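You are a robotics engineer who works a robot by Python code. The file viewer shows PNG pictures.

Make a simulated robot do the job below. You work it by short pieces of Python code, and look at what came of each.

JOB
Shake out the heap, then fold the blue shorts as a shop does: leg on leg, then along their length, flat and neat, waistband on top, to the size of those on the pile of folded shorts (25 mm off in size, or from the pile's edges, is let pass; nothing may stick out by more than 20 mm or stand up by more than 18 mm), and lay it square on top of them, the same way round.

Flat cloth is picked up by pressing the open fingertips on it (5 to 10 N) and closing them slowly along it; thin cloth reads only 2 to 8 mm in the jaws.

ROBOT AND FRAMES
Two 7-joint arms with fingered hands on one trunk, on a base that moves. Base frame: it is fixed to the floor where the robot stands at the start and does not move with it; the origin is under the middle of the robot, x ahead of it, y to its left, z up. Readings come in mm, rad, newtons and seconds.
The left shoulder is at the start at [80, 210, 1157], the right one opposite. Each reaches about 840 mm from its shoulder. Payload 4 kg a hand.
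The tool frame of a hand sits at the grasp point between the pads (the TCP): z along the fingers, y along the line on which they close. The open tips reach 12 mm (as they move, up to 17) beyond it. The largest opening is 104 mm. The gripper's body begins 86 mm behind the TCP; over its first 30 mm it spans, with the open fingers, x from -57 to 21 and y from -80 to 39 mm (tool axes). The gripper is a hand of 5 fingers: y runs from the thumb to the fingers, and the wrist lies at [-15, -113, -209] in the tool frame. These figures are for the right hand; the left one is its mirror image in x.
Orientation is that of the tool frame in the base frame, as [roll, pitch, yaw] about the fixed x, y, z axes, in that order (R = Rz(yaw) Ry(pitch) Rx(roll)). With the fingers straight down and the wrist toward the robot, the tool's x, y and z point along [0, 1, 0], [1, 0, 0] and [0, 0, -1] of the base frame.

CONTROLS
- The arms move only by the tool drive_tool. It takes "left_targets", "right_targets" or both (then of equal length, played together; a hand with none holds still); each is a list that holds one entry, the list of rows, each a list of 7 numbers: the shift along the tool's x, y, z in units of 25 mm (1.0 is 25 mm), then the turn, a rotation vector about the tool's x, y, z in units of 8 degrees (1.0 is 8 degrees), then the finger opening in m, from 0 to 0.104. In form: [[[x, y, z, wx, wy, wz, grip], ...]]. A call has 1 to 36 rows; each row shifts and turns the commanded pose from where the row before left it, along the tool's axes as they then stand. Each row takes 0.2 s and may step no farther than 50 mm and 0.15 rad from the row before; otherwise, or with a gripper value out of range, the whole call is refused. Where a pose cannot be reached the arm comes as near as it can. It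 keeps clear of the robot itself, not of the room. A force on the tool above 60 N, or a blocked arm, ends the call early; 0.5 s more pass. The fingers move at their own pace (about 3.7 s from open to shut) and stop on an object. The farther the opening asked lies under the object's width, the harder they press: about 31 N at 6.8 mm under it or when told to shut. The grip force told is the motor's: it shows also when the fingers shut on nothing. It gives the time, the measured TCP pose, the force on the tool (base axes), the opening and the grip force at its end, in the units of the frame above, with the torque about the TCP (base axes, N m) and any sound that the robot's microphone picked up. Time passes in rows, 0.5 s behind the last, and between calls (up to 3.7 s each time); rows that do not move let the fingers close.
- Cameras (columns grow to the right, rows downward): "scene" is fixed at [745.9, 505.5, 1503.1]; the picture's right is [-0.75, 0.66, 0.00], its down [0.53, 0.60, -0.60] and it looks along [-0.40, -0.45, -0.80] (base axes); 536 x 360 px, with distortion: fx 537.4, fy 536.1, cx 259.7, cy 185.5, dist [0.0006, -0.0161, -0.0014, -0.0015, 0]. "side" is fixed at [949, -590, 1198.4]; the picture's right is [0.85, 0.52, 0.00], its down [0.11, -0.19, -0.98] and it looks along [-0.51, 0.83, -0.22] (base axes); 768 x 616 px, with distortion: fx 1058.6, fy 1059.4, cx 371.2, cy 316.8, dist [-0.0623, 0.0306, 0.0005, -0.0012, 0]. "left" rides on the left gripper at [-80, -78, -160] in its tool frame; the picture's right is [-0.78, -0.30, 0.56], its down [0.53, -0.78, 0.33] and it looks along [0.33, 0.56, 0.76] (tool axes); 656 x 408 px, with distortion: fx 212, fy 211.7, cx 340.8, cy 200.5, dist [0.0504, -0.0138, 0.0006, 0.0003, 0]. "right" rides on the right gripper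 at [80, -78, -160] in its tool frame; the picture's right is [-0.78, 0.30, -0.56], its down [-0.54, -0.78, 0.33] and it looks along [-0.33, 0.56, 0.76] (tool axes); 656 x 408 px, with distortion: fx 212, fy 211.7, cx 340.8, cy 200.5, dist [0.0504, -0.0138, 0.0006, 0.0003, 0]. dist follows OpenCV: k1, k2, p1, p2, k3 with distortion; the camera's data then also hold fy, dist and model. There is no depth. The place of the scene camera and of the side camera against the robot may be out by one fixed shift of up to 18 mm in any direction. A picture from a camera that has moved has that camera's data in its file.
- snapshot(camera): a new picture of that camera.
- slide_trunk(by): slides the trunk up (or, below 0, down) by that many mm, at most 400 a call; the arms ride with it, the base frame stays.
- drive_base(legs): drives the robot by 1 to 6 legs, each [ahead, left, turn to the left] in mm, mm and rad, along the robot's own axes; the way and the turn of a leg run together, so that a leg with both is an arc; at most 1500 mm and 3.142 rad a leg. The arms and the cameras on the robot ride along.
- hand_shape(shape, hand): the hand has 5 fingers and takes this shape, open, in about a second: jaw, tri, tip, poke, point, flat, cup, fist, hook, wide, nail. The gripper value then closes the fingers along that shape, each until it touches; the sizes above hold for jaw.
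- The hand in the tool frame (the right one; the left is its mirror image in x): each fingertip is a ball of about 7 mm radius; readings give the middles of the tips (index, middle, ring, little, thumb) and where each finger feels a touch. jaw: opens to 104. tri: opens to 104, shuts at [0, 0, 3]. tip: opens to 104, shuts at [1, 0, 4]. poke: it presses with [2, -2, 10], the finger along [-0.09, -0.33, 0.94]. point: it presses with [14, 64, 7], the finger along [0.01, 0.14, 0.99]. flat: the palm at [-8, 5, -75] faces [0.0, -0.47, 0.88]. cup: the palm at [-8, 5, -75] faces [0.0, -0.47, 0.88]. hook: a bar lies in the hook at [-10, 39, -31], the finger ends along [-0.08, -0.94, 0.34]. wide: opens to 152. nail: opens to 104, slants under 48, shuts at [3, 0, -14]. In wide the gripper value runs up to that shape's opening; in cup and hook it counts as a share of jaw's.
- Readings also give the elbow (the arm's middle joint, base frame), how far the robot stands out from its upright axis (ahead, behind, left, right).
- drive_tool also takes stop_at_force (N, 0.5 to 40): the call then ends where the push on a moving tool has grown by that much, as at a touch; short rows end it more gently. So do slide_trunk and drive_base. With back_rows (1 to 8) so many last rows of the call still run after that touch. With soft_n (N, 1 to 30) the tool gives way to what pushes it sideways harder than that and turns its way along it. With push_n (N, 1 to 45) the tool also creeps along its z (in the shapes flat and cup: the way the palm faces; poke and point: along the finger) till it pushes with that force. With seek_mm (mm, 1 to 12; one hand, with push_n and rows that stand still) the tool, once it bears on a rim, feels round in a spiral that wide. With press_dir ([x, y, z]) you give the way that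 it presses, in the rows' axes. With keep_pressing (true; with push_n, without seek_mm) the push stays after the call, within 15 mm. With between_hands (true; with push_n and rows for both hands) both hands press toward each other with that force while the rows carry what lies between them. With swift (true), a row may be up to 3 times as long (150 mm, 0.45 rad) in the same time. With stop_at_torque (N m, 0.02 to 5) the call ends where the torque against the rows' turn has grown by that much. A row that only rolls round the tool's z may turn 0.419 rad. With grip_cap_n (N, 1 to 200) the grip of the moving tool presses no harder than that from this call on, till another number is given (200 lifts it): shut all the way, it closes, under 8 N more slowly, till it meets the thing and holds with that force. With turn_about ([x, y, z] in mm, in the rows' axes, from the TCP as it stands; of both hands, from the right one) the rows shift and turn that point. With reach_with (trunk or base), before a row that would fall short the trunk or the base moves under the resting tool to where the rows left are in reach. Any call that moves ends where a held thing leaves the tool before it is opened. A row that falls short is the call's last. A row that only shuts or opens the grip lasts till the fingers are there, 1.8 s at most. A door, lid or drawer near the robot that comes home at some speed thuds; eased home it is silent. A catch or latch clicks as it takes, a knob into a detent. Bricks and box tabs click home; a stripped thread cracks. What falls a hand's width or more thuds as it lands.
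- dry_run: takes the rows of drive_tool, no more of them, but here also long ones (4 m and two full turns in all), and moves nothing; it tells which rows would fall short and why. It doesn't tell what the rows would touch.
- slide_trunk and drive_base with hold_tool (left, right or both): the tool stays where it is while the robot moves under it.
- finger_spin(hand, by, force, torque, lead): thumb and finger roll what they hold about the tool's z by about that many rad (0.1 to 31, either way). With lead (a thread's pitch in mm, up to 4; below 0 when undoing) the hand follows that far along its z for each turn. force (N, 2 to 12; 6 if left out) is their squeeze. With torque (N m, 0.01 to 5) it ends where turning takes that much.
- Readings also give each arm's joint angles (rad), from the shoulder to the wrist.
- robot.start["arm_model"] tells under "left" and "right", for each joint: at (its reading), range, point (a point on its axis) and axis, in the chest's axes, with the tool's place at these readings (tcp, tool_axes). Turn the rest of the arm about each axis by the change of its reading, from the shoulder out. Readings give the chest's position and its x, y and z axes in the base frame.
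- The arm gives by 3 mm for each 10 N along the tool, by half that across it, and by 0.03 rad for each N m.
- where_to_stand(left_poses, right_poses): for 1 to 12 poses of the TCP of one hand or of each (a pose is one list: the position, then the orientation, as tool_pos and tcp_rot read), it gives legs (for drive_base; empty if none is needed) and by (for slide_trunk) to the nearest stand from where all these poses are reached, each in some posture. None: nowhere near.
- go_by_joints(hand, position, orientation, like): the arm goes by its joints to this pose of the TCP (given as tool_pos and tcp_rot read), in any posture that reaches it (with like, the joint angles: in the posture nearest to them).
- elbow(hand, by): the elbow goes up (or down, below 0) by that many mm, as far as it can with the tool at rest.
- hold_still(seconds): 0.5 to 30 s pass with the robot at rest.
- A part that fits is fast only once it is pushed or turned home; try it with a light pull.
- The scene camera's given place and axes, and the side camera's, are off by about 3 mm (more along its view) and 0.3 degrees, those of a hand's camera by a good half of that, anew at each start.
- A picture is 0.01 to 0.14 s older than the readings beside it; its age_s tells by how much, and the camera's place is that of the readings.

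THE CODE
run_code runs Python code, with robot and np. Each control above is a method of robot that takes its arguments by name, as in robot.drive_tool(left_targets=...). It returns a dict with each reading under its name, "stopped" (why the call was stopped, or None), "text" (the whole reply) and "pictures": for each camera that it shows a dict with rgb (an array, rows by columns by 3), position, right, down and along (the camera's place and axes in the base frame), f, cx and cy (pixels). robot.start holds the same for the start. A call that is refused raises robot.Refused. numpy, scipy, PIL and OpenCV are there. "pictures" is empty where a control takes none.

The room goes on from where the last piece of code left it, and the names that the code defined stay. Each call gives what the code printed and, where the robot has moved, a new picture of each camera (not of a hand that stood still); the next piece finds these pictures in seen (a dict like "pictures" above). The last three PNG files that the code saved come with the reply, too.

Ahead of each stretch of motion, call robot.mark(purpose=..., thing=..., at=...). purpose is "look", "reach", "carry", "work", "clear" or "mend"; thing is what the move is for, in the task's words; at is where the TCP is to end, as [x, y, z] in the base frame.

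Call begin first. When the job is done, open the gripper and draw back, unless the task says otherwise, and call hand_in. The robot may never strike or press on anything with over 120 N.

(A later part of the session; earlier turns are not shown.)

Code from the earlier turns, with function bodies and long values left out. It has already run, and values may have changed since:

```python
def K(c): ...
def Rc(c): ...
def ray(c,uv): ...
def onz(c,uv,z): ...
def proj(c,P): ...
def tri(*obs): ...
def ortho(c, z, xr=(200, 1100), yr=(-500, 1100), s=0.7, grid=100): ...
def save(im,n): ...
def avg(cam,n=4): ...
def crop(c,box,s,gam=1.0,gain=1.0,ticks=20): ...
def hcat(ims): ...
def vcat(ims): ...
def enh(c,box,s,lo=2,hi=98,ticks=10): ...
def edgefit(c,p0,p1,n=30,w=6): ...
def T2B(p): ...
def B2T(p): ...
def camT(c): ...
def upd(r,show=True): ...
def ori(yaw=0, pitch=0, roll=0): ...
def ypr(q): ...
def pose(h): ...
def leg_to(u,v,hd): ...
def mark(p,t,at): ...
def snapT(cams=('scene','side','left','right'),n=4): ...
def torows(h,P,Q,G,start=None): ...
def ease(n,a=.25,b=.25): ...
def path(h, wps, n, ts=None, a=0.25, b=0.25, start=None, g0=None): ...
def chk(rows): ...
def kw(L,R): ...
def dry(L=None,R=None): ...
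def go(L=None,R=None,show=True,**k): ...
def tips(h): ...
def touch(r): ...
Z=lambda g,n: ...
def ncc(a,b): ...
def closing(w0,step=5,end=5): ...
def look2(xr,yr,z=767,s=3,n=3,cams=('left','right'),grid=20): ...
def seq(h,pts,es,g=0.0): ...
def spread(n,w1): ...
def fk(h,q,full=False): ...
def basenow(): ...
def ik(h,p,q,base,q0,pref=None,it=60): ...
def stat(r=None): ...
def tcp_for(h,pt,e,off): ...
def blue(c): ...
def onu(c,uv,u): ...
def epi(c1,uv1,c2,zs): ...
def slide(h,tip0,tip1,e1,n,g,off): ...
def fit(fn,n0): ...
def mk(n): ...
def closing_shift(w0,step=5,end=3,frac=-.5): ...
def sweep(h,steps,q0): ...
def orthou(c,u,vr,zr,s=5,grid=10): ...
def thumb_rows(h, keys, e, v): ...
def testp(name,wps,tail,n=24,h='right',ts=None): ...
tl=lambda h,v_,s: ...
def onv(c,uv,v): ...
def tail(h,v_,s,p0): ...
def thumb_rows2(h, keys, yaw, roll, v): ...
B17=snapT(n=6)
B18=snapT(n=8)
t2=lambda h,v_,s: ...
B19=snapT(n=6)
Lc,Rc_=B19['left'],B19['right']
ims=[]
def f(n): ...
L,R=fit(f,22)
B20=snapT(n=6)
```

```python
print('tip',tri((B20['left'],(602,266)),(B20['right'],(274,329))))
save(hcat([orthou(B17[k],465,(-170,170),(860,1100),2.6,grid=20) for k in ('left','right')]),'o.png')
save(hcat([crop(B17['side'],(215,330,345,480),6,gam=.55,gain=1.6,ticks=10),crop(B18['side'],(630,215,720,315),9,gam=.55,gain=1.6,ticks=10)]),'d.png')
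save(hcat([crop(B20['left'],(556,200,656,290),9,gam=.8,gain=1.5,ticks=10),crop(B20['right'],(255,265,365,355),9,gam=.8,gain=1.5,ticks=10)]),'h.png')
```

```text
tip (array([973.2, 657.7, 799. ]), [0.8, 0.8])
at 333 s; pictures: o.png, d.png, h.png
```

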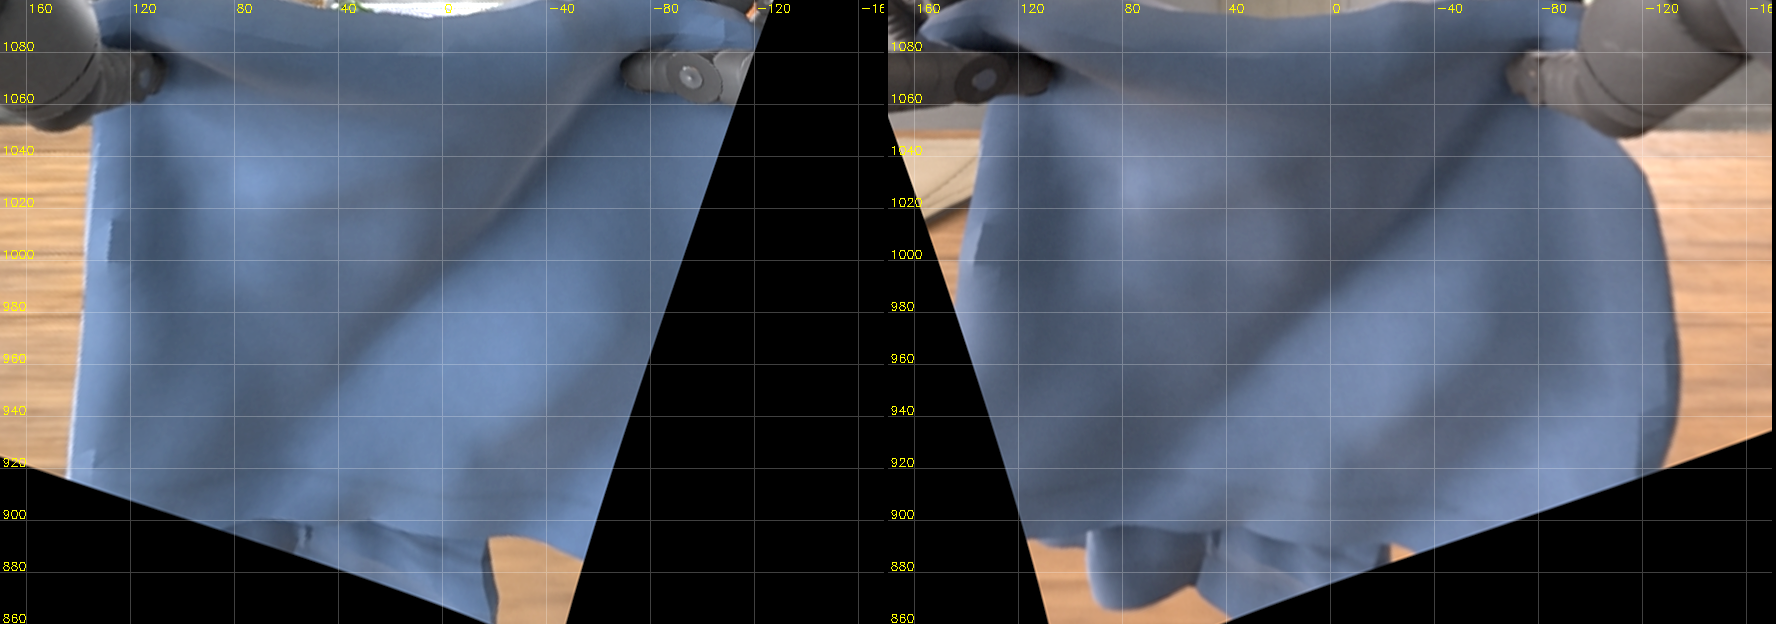

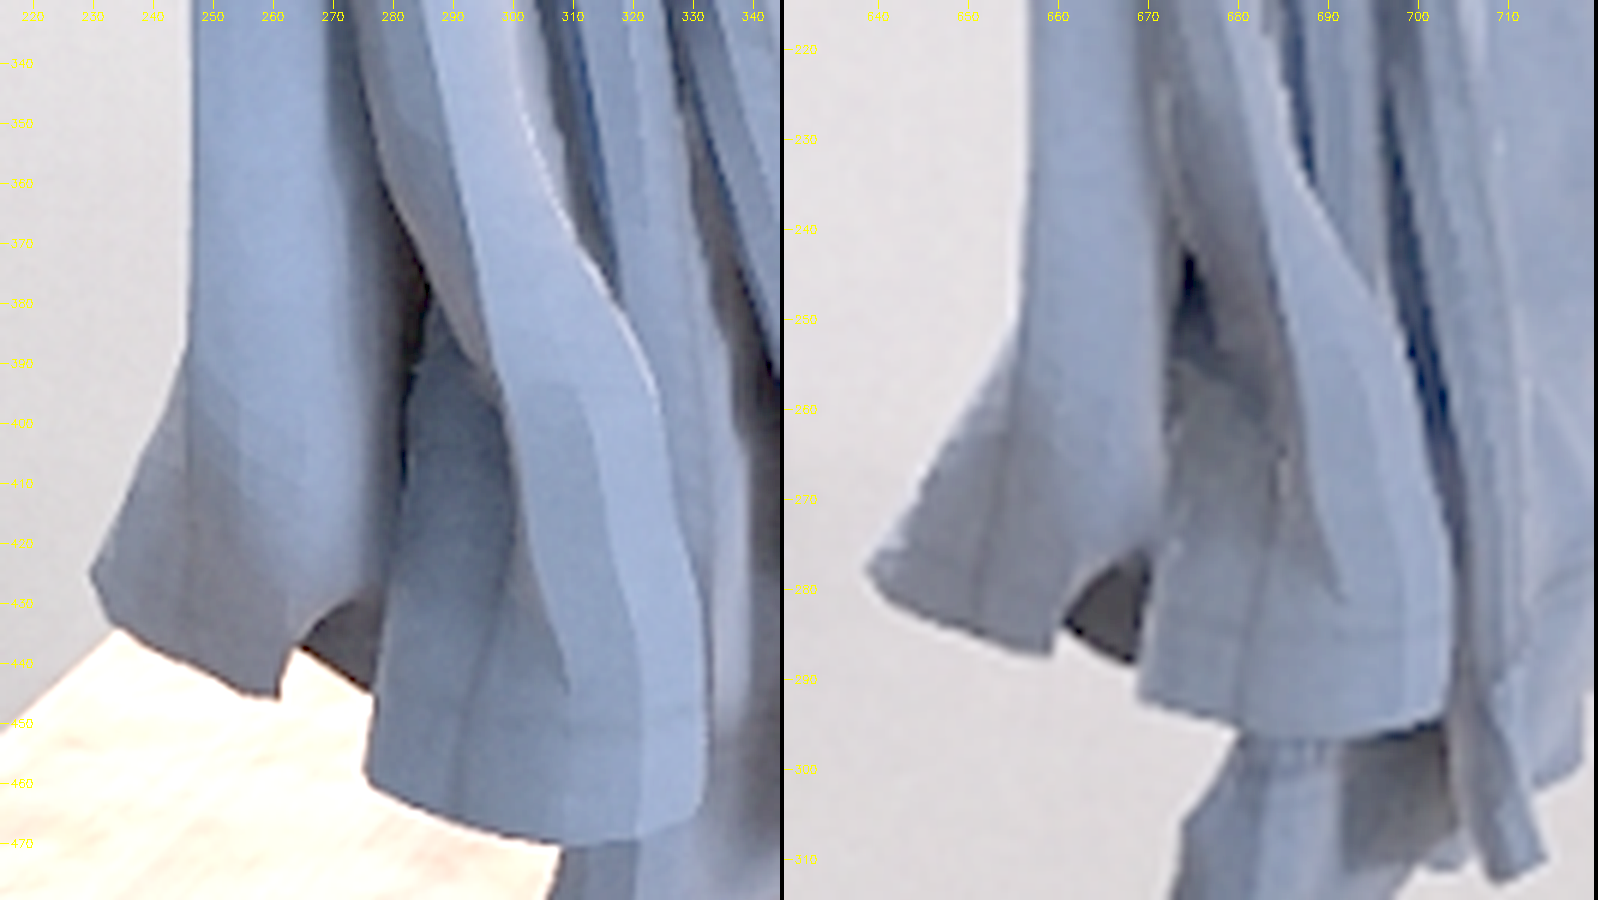

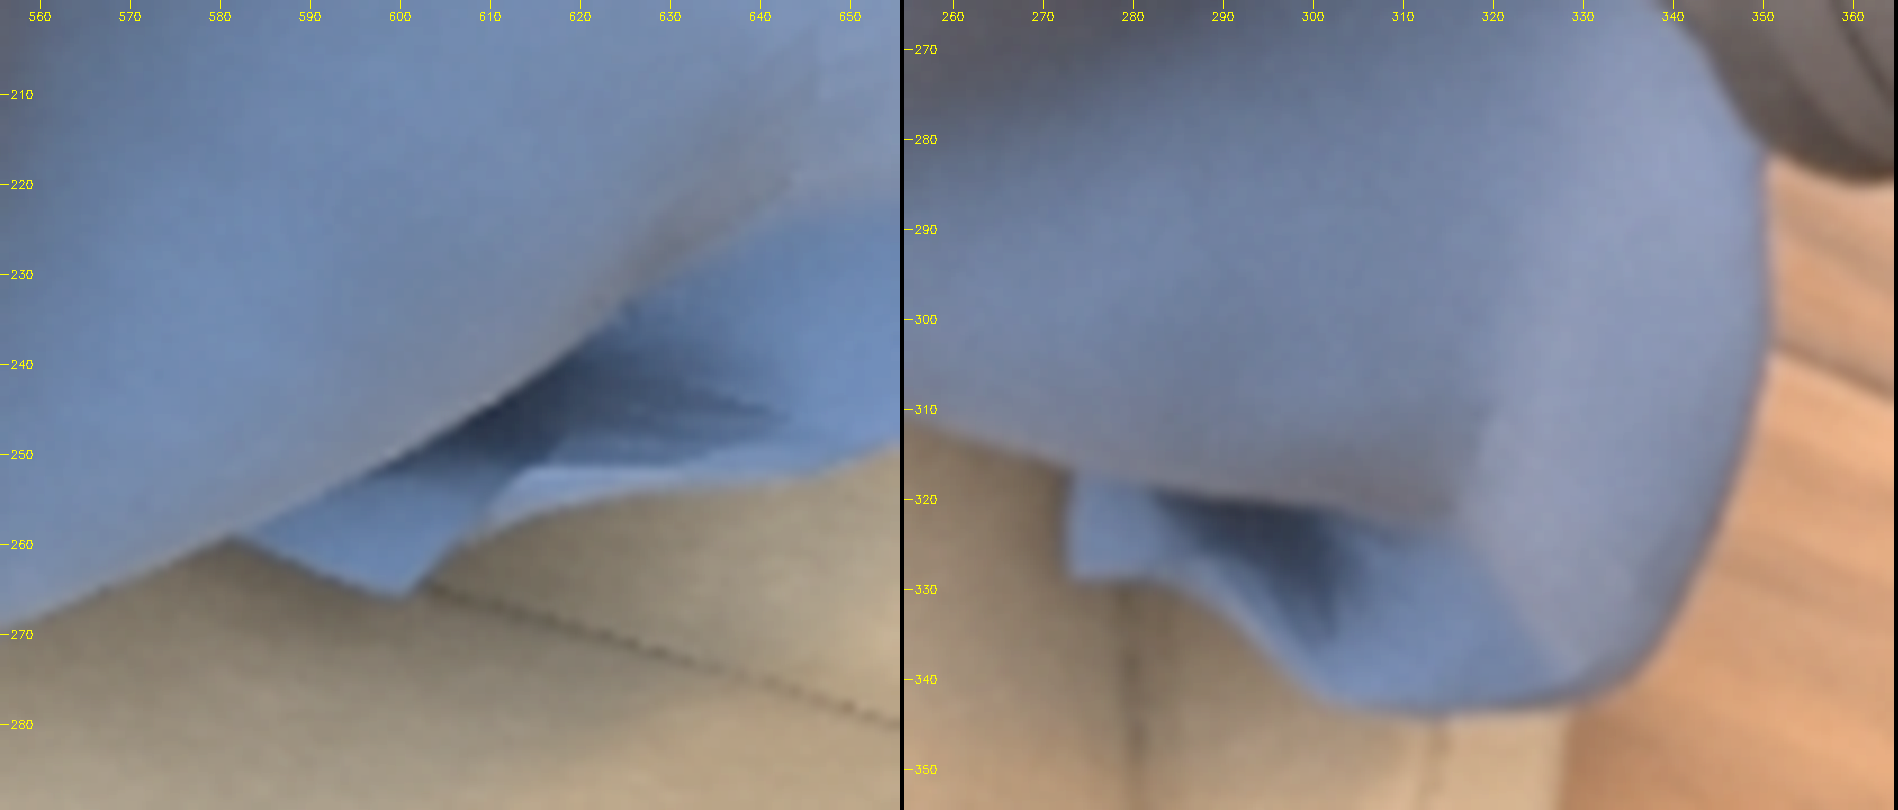

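```python
def f(n):
    W=[(1030,0,1000,44),(1092,-28,1052,48),(1139,-60,1058,52)]
    L=path('left',[((u+1,838+dv,z),(0,p_,-12),0) for u,dv,z,p_ in W],n,a=.2,b=.35)
    R=path('right',[((u-1,643+dv,z),(0,p_,12),0) for u,dv,z,p_ in W],n,a=.2,b=.35)
    return L,R
L,R=fit(f,13);dry(L,R)
mark('mend','tucked hem corner of the blue shorts',(1140,778,1058))
r=go(L,R)
B21=snapT(n=4)
```

```text
steps [(np.float64(26.7), np.float64(0.024)), (np.float64(27.2), np.float64(0.025))]
every row is in reach
left fingertips at the last pose, as now bent (base frame): [[854.0, 1089.0, 1067.0], [851.0, 1109.0, 1065.0], [842.0, 1122.0, 1060.0], [830.0, 1137.0, 1066.0], [840.0, 1091.0, 1054.0]]
right fingertips at the last pose, as now bent (base frame): [[907.0, 920.0, 1067.0], [915.0, 901.0, 1063.0], [914.0, 885.0, 1058.0], [915.0, 867.0, 1064.0], [896.0, 910.0, 1055.0]]
stopped: None clock 337.2
left T [1142.9  776.6 1057.9] ypr [  0.1  51.7 -12.6] F [ 2.6 -1.5 -1.6] w 5.9 gf 31.2 elb [ 663. 1002. 1145.]
right T [1137.6  582.7 1058.1] ypr [ 0.4 51.9 11.7] F [-1.7 -0.8 -3.1] w 4.3 gf 30.9 elb [ 605.  545. 1116.]
base T [295. 890.] hd -3.9 chest z 1242.6
q [-0.312, 1.274, -1.004, 0.173, -1.08, -0.403, 2.222] [0.365, 1.176, -0.878, 0.419, -0.424, 0.3, 1.328]
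at 338 s; pictures: scene, right, left, side
```

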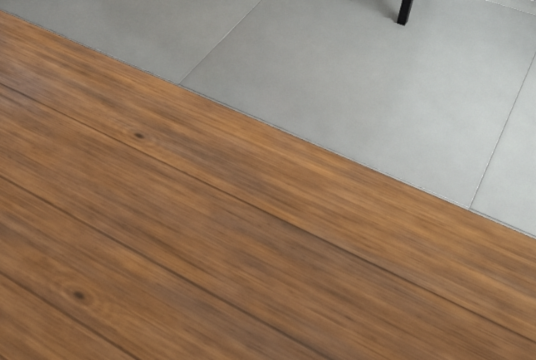

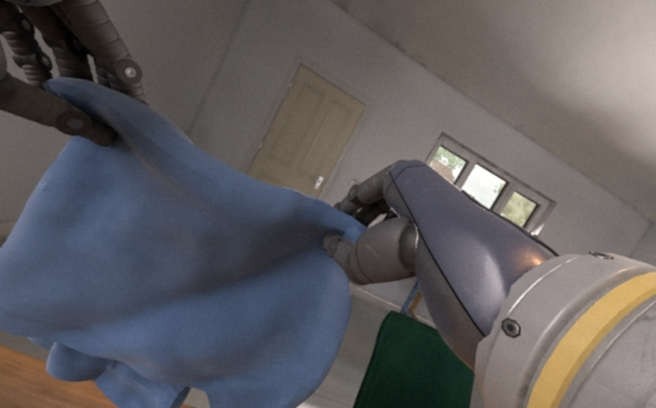

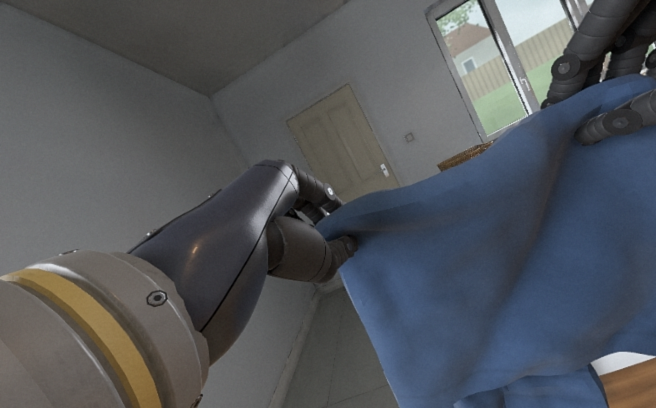

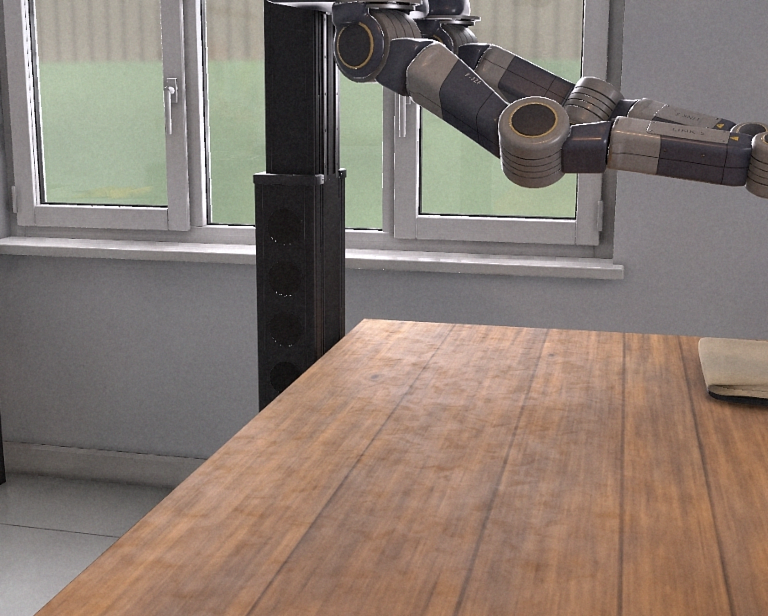

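```python
def f(n):
    W=[(1123,1018,51),(1100,975,48),(1080,947,44),(1040,933,40),(1005,927,37)]
    L=path('left',[((u+1,778,z),(0,p_,-12),0) for u,z,p_ in W],n,a=.15,b=.1)
    R=path('right',[((u-1,583,z),(0,p_,12),0) for u,z,p_ in W],n,a=.15,b=.1)
    return L,R
L,R=fit(f,15);dry(L,R)
mark('carry','folded blue shorts onto the pile',(1006,778,927))
r=go(L,R)
B22=snapT(n=6)
save(hcat([crop(B22['left'],(280,130,656,408),2.5,gam=.7,gain=1.5),crop(B22['right'],(0,130,400,408),2.5,gam=.7,gain=1.5)]),'h.png')
save(hcat([ortho(B22[k],785,xr=(900,1160),yr=(480,900),s=2.2,grid=20) for k in ('left','right')]),'o.png')
```

```text
steps [(np.float64(16.4), np.float64(0.034)), (np.float64(16.3), np.float64(0.034))]
every row is in reach
left fingertips at the last pose, as now bent (base frame): [[726.0, 1048.0, 932.0], [722.0, 1068.0, 930.0], [712.0, 1081.0, 927.0], [701.0, 1097.0, 933.0], [710.0, 1049.0, 924.0]]
right fingertips at the last pose, as now bent (base frame): [[782.0, 880.0, 932.0], [789.0, 861.0, 928.0], [787.0, 844.0, 924.0], [789.0, 826.0, 932.0], [769.0, 870.0, 925.0]]
stopped: None clock 342.1
left T [1004.4  778.9  926.7] ypr [  0.1  37.2 -11.6] F [ 3.4 -0.4 -0.1] w 5.9 gf 30.9 elb [ 603. 1073. 1028.]
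right T [1004.7  584.2  926.3] ypr [-0.3 36.9 12.3] F [-1.9  0.1 -0.3] w 3.5 gf 31.1 elb [ 506.  455. 1090.]
base T [295. 890.] hd -3.9 chest z 1242.4
q [-0.098, 0.813, -0.942, 0.92, -0.632, -0.712, 1.553] [0.85, 1.038, -1.574, 1.042, -0.384, -0.016, 1.667]
at 342 s; pictures: scene, right, left, side, h.png, o.png
```

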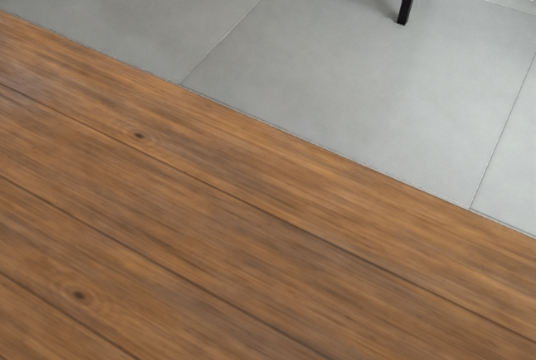

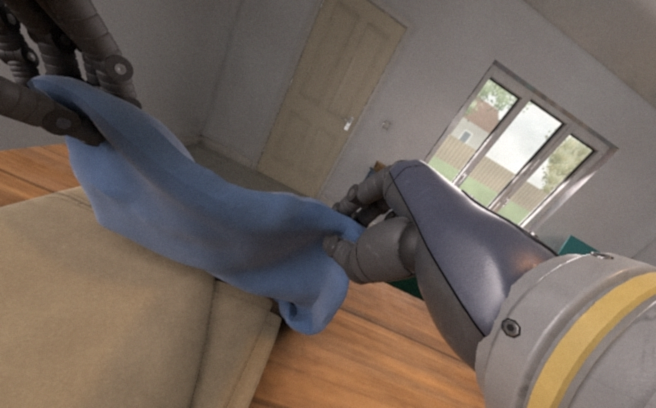

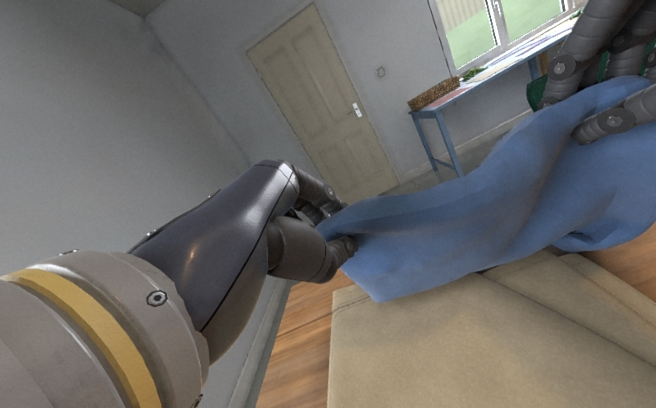

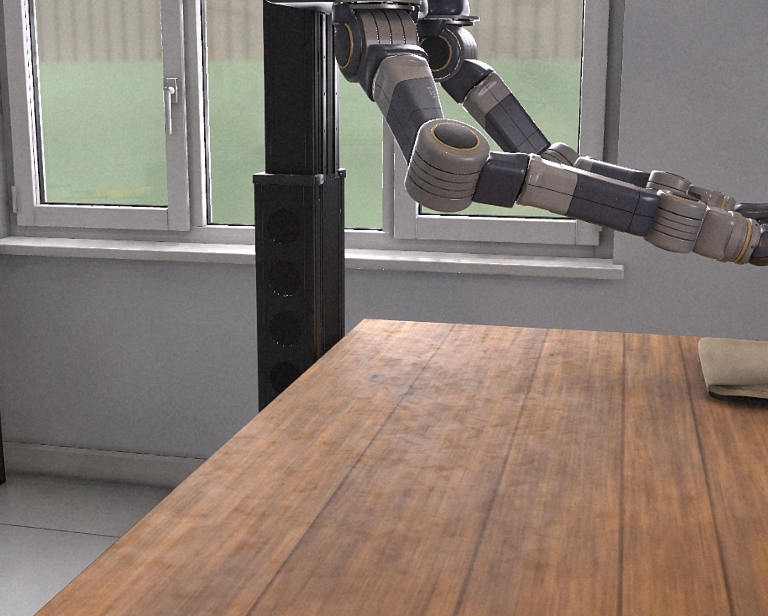

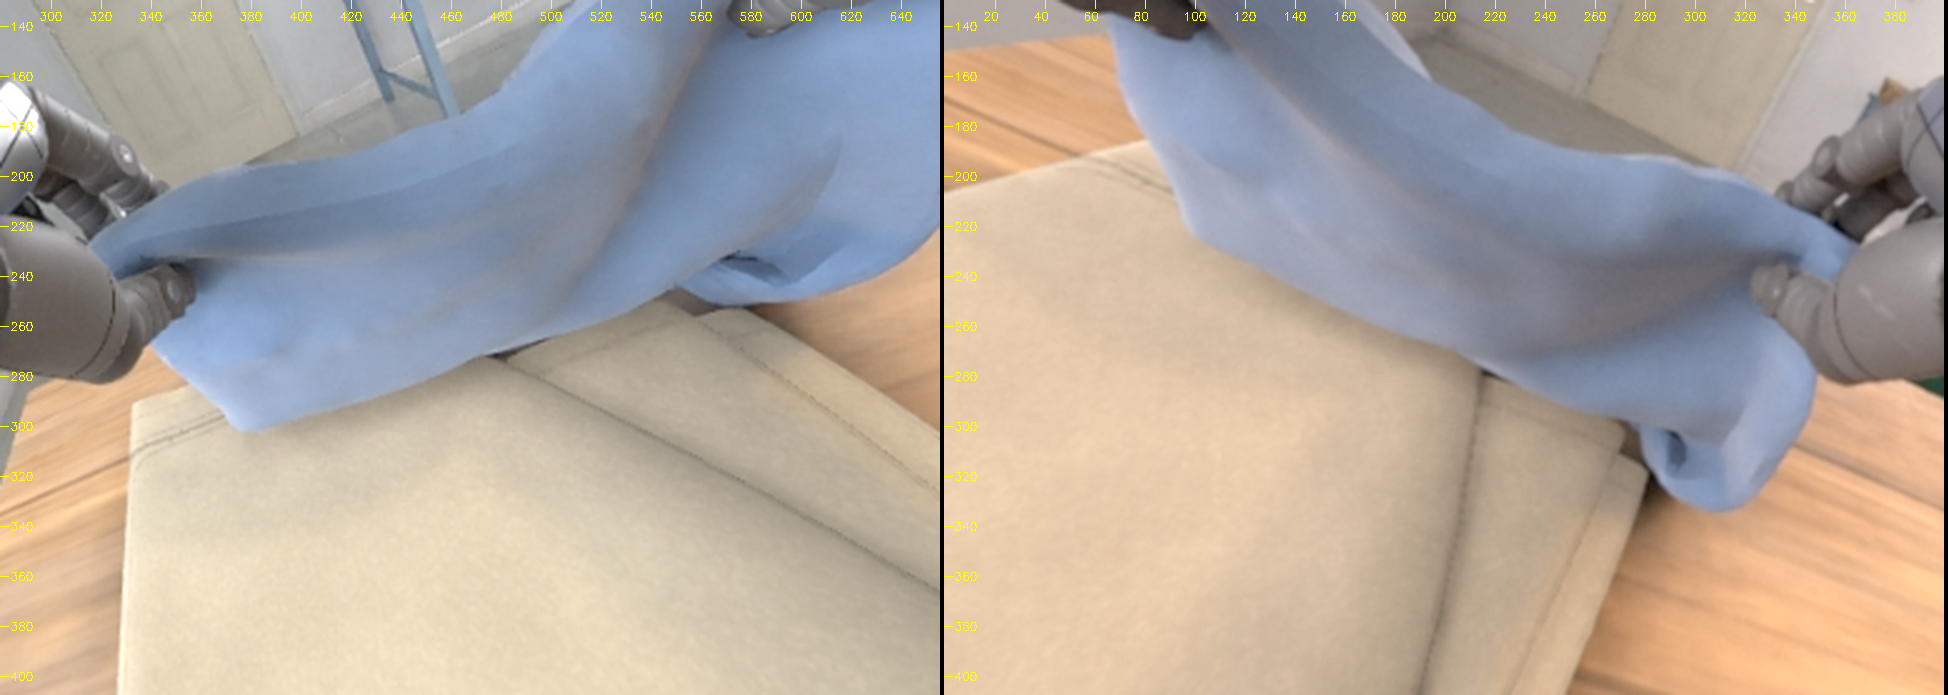

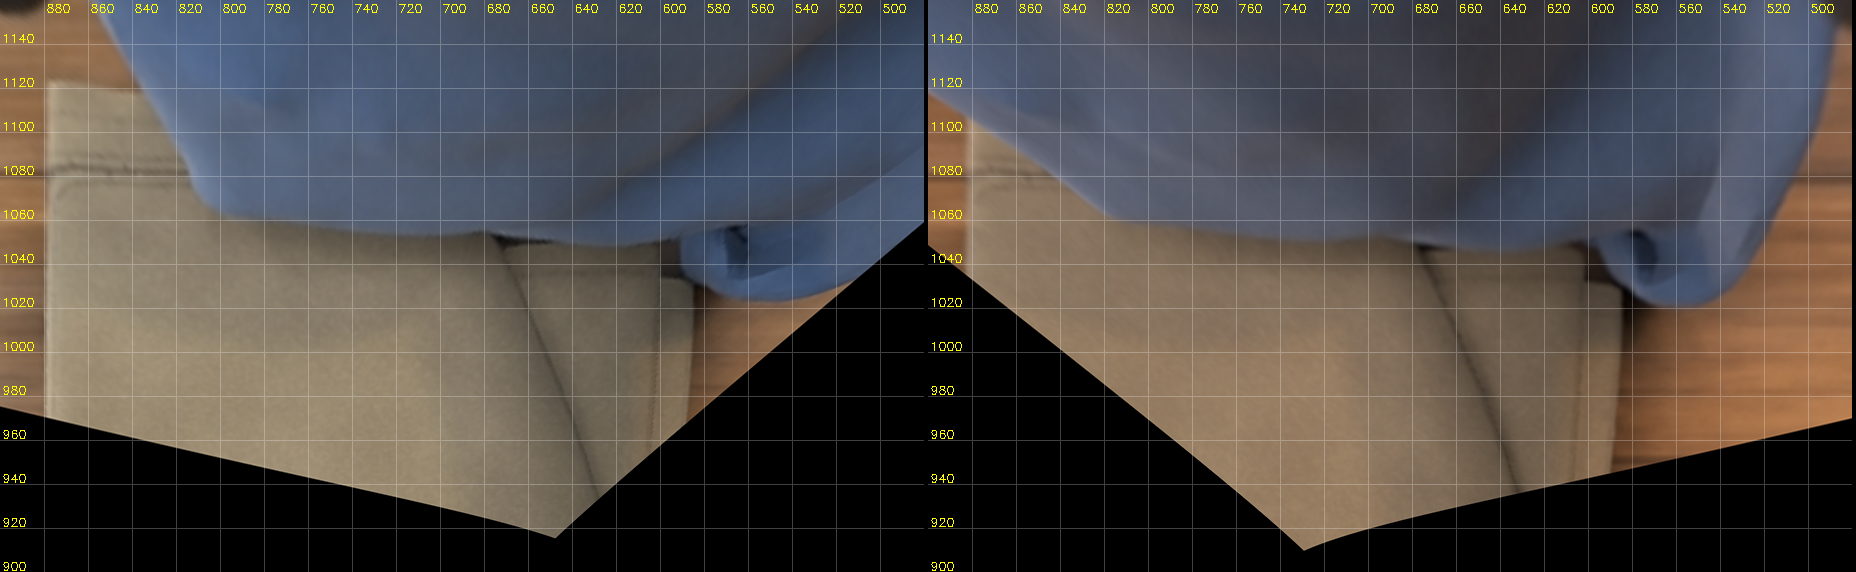

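```python
Lc,Rc_=B22['left'],B22['right']
save(hcat([crop(Lc,(536,170,656,275),8,gam=.8,gain=1.5,ticks=10),crop(Rc_,(245,250,365,355),8,gam=.8,gain=1.5,ticks=10)]),'h.png')
print('pile Bhem',tri((Lc,(577,253)),(Rc_,(281,318))),'Them',tri((Lc,(545,249)),(Rc_,(271,299))))
print('pocket',tri((Lc,(592,243)),(Rc_,(292,321))),tri((Lc,(566,233)),(Rc_,(287,303))))
for px in [(283,322),(295,331),(310,334),(325,327),(340,305),(347,285)]:
    print(px,[(tuple(onz(Rc_,px,z).round(0)),tuple(proj(Lc,onz(Rc_,px,z)[None])[0].round(0))) for z in (770,790,810)])
```

```text
pile Bhem (array([1028.9,  585.4,  785.5]), [0.5, 0.5]) Them (array([1038.9,  606.1,  795.3]), [0.1, 0.1])
pocket (array([1025.1,  573.3,  793.8]), [1.6, 1.6]) (array([1030.7,  588.6,  810.8]), [2.1, 2.1])
(283, 322) [((np.float64(1037.0), np.float64(579.0), np.float64(770.0)), (np.float64(579.0), np.float64(257.0))), ((np.float64(1021.0), np.float64(583.0), np.float64(790.0)), (np.float64(588.0), np.float64(254.0))), ((np.float64(1005.0), np.float64(587.0), np.float64(810.0)), (np.float64(599.0), np.float64(250.0)))]
(295, 331) [((np.float64(1031.0), np.float64(561.0), np.float64(770.0)), (np.float64(604.0), np.float64(253.0))), ((np.float64(1016.0), np.float64(566.0), np.float64(790.0)), (np.float64(613.0), np.float64(250.0))), ((np.float64(1000.0), np.float64(572.0), np.float64(810.0)), (np.float64(625.0), np.float64(245.0)))]
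(310, 334) [((np.float64(1035.0), np.float64(540.0), np.float64(770.0)), (np.float64(622.0), np.float64(243.0))), ((np.float64(1019.0), np.float64(548.0), np.float64(790.0)), (np.float64(631.0), np.float64(240.0))), ((np.float64(1003.0), np.float64(555.0), np.float64(810.0)), (np.float64(643.0), np.float64(235.0)))]
(325, 327) [((np.float64(1052.0), np.float64(520.0), np.float64(770.0)), (np.float64(623.0), np.float64(227.0))), ((np.float64(1035.0), np.float64(529.0), np.float64(790.0)), (np.float64(632.0), np.float64(223.0))), ((np.float64(1018.0), np.float64(538.0), np.float64(810.0)), (np.float64(643.0), np.float64(219.0)))]
(340, 305) [((np.float64(1099.0), np.float64(497.0), np.float64(770.0)), (np.float64(599.0), np.float64(202.0))), ((np.float64(1078.0), np.float64(508.0), np.float64(790.0)), (np.float64(606.0), np.float64(198.0))), ((np.float64(1057.0), np.float64(518.0), np.float64(810.0)), (np.float64(616.0), np.float64(194.0)))]
(347, 285) [((np.float64(1150.0), np.float64(483.0), np.float64(770.0)), (np.float64(570.0), np.float64(185.0))), ((np.float64(1125.0), np.float64(494.0), np.float64(790.0)), (np.float64(577.0), np.float64(182.0))), ((np.float64(1100.0), np.float64(506.0), np.float64(810.0)), (np.float64(585.0), np.float64(178.0)))]
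at 342 s; pictures: h.png
```

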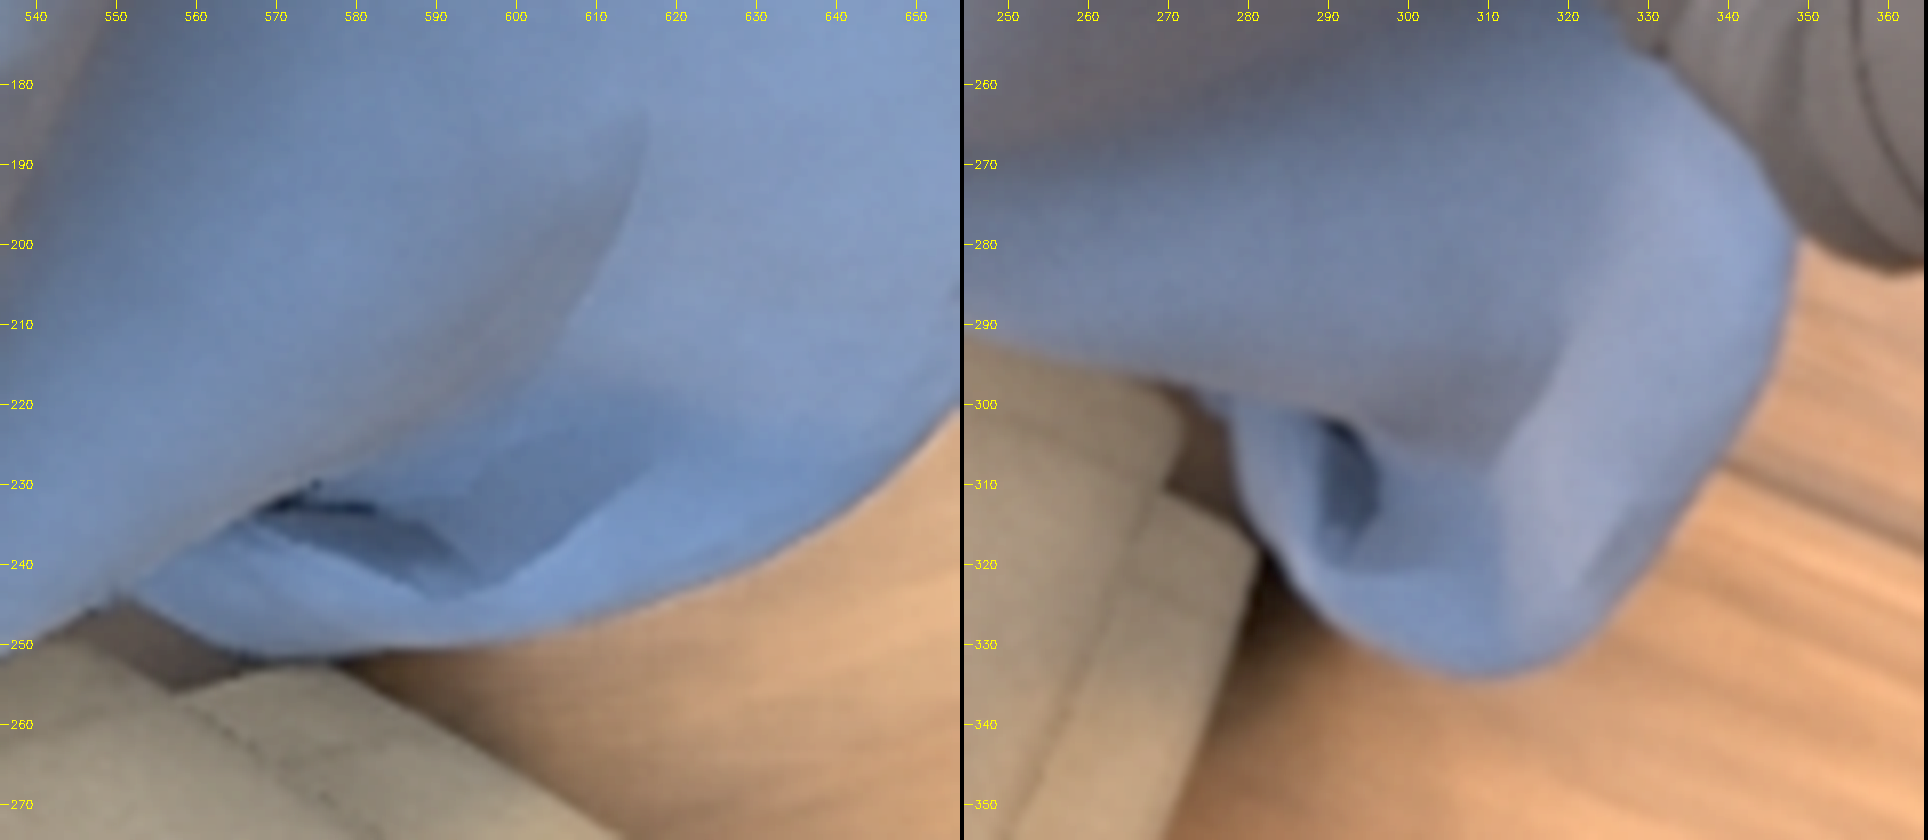

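```python
def f(n):
    W=[(986,898,37)]
    L=path('left',[((u+1,778,z),(0,p_,-12),0) for u,z,p_ in W],n)
    R=path('right',[((u-1,583,z),(0,p_,12),0) for u,z,p_ in W],n)
    return L,R
L,R=fit(f,4)
r=go(L,R)
B23=snapT(n=6)
save(hcat([crop(B23['left'],(280,130,656,408),2.5,gam=.7,gain=1.5),crop(B23['right'],(0,130,400,408),2.5,gam=.7,gain=1.5)]),'h.png')
save(hcat([ortho(B23[k],778,xr=(900,1160),yr=(480,900),s=2.2,grid=20) for k in ('left','right')]),'o.png')
```

```text
stopped: None clock 343.3
left T [986.2 777.8 898.3] ypr [  0.   37.  -12.4] F [ 1.7 -0.1 -0.8] w 5.9 gf 31.3 elb [ 589. 1076. 1015.]
right T [984.7 582.9 898.4] ypr [-0.2 37.1 11.9] F [-1.4 -1.  -1.1] w 3.5 gf 31.1 elb [ 483.  466. 1060.]
base T [295. 890.] hd -3.9 chest z 1242.4
q [-0.096, 0.747, -0.953, 0.922, -0.724, -0.698, 1.639] [0.901, 0.92, -1.518, 1.059, -0.45, 0.016, 1.583]
at 344 s; pictures: scene, right, left, side, h.png, o.png
```

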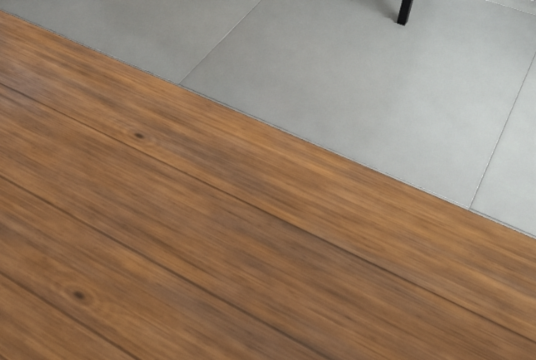

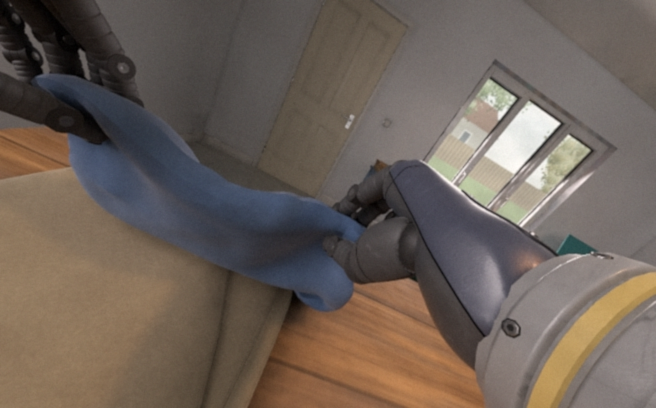

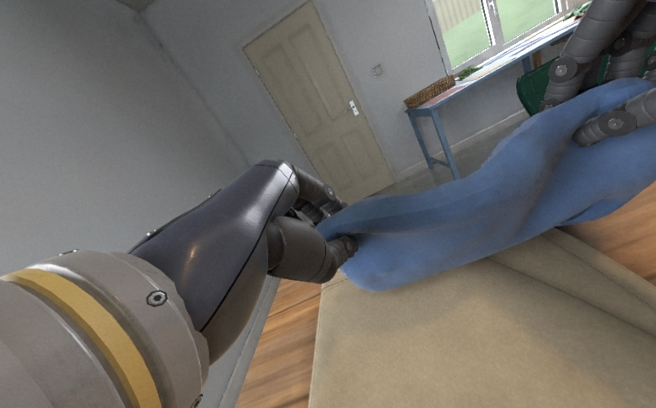

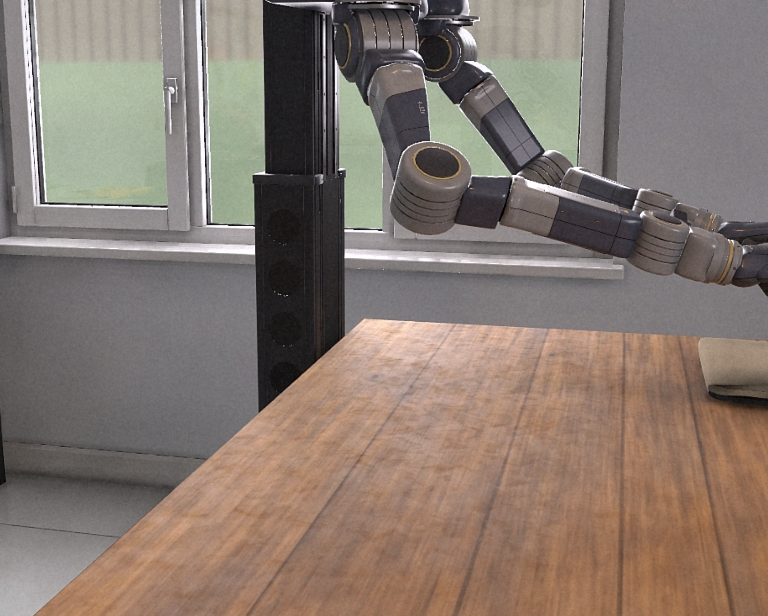

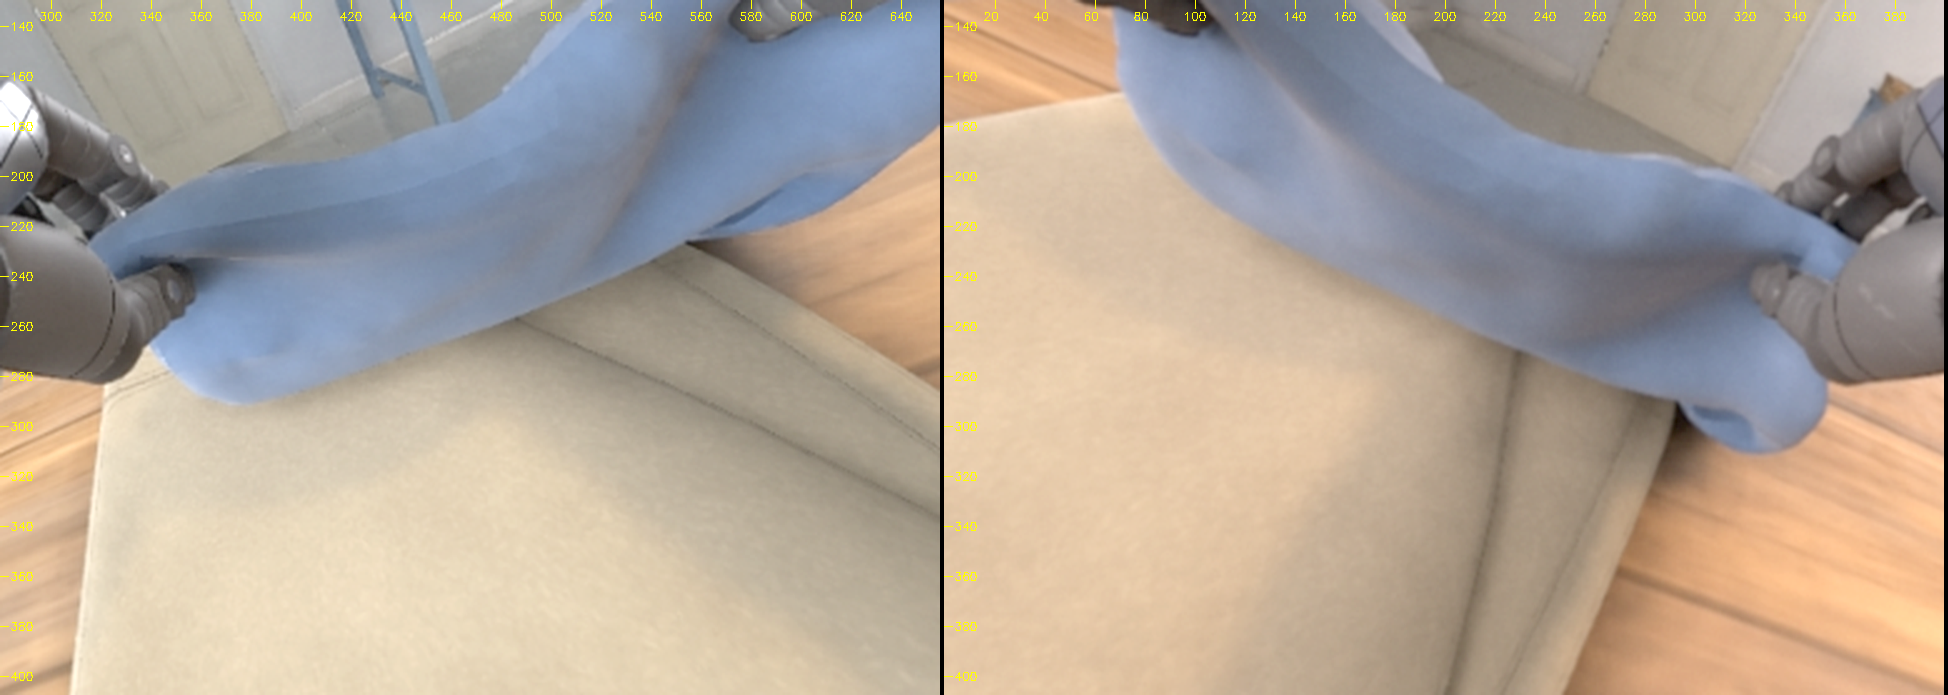

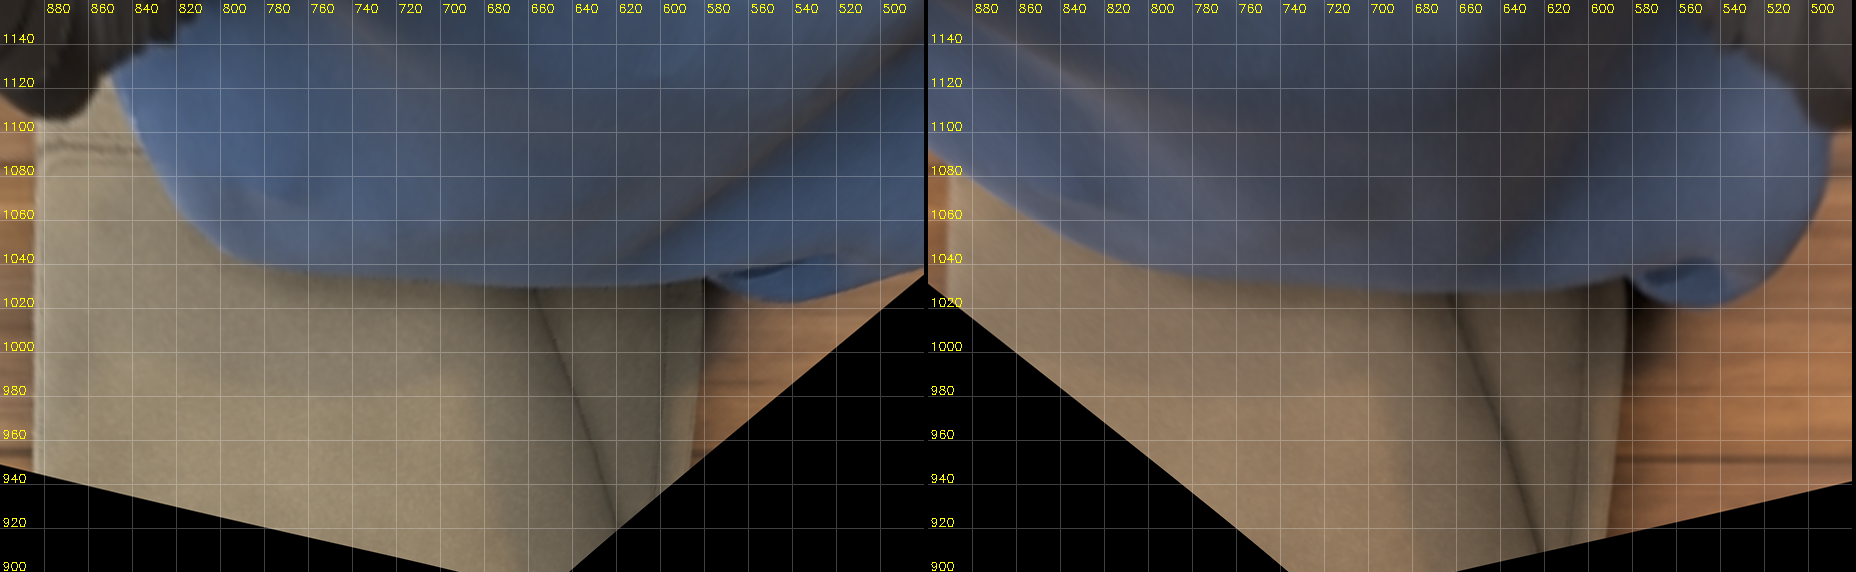

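```python
import inspect
stat()
C=snapT()
print(C.keys())
save(hcat([crop(C['left'],(0,0,656,408),1.5),crop(C['right'],(0,0,656,408),1.5)]),'a.png')
save(crop(C['side'],(0,0,768,616),1.3),'b.png')
```

```text
<lambda> (g, n)
stopped: None clock 343.3
left T [986.2 777.8 898.3] ypr [  0.   37.  -12.4] F [ 1.7 -0.1 -0.8] w 5.9 gf 31.3 elb [ 589. 1076. 1015.]
right T [984.7 582.9 898.4] ypr [-0.2 37.1 11.9] F [-1.4 -1.  -1.1] w 3.5 gf 31.1 elb [ 483.  466. 1060.]
base T [295. 890.] hd -3.9 chest z 1242.4
q [-0.096, 0.747, -0.953, 0.922, -0.724, -0.698, 1.639] [0.901, 0.92, -1.518, 1.059, -0.45, 0.016, 1.583]
dict_keys(['scene', 'side', 'left', 'right'])
at 344 s; pictures: a.png, b.png
```

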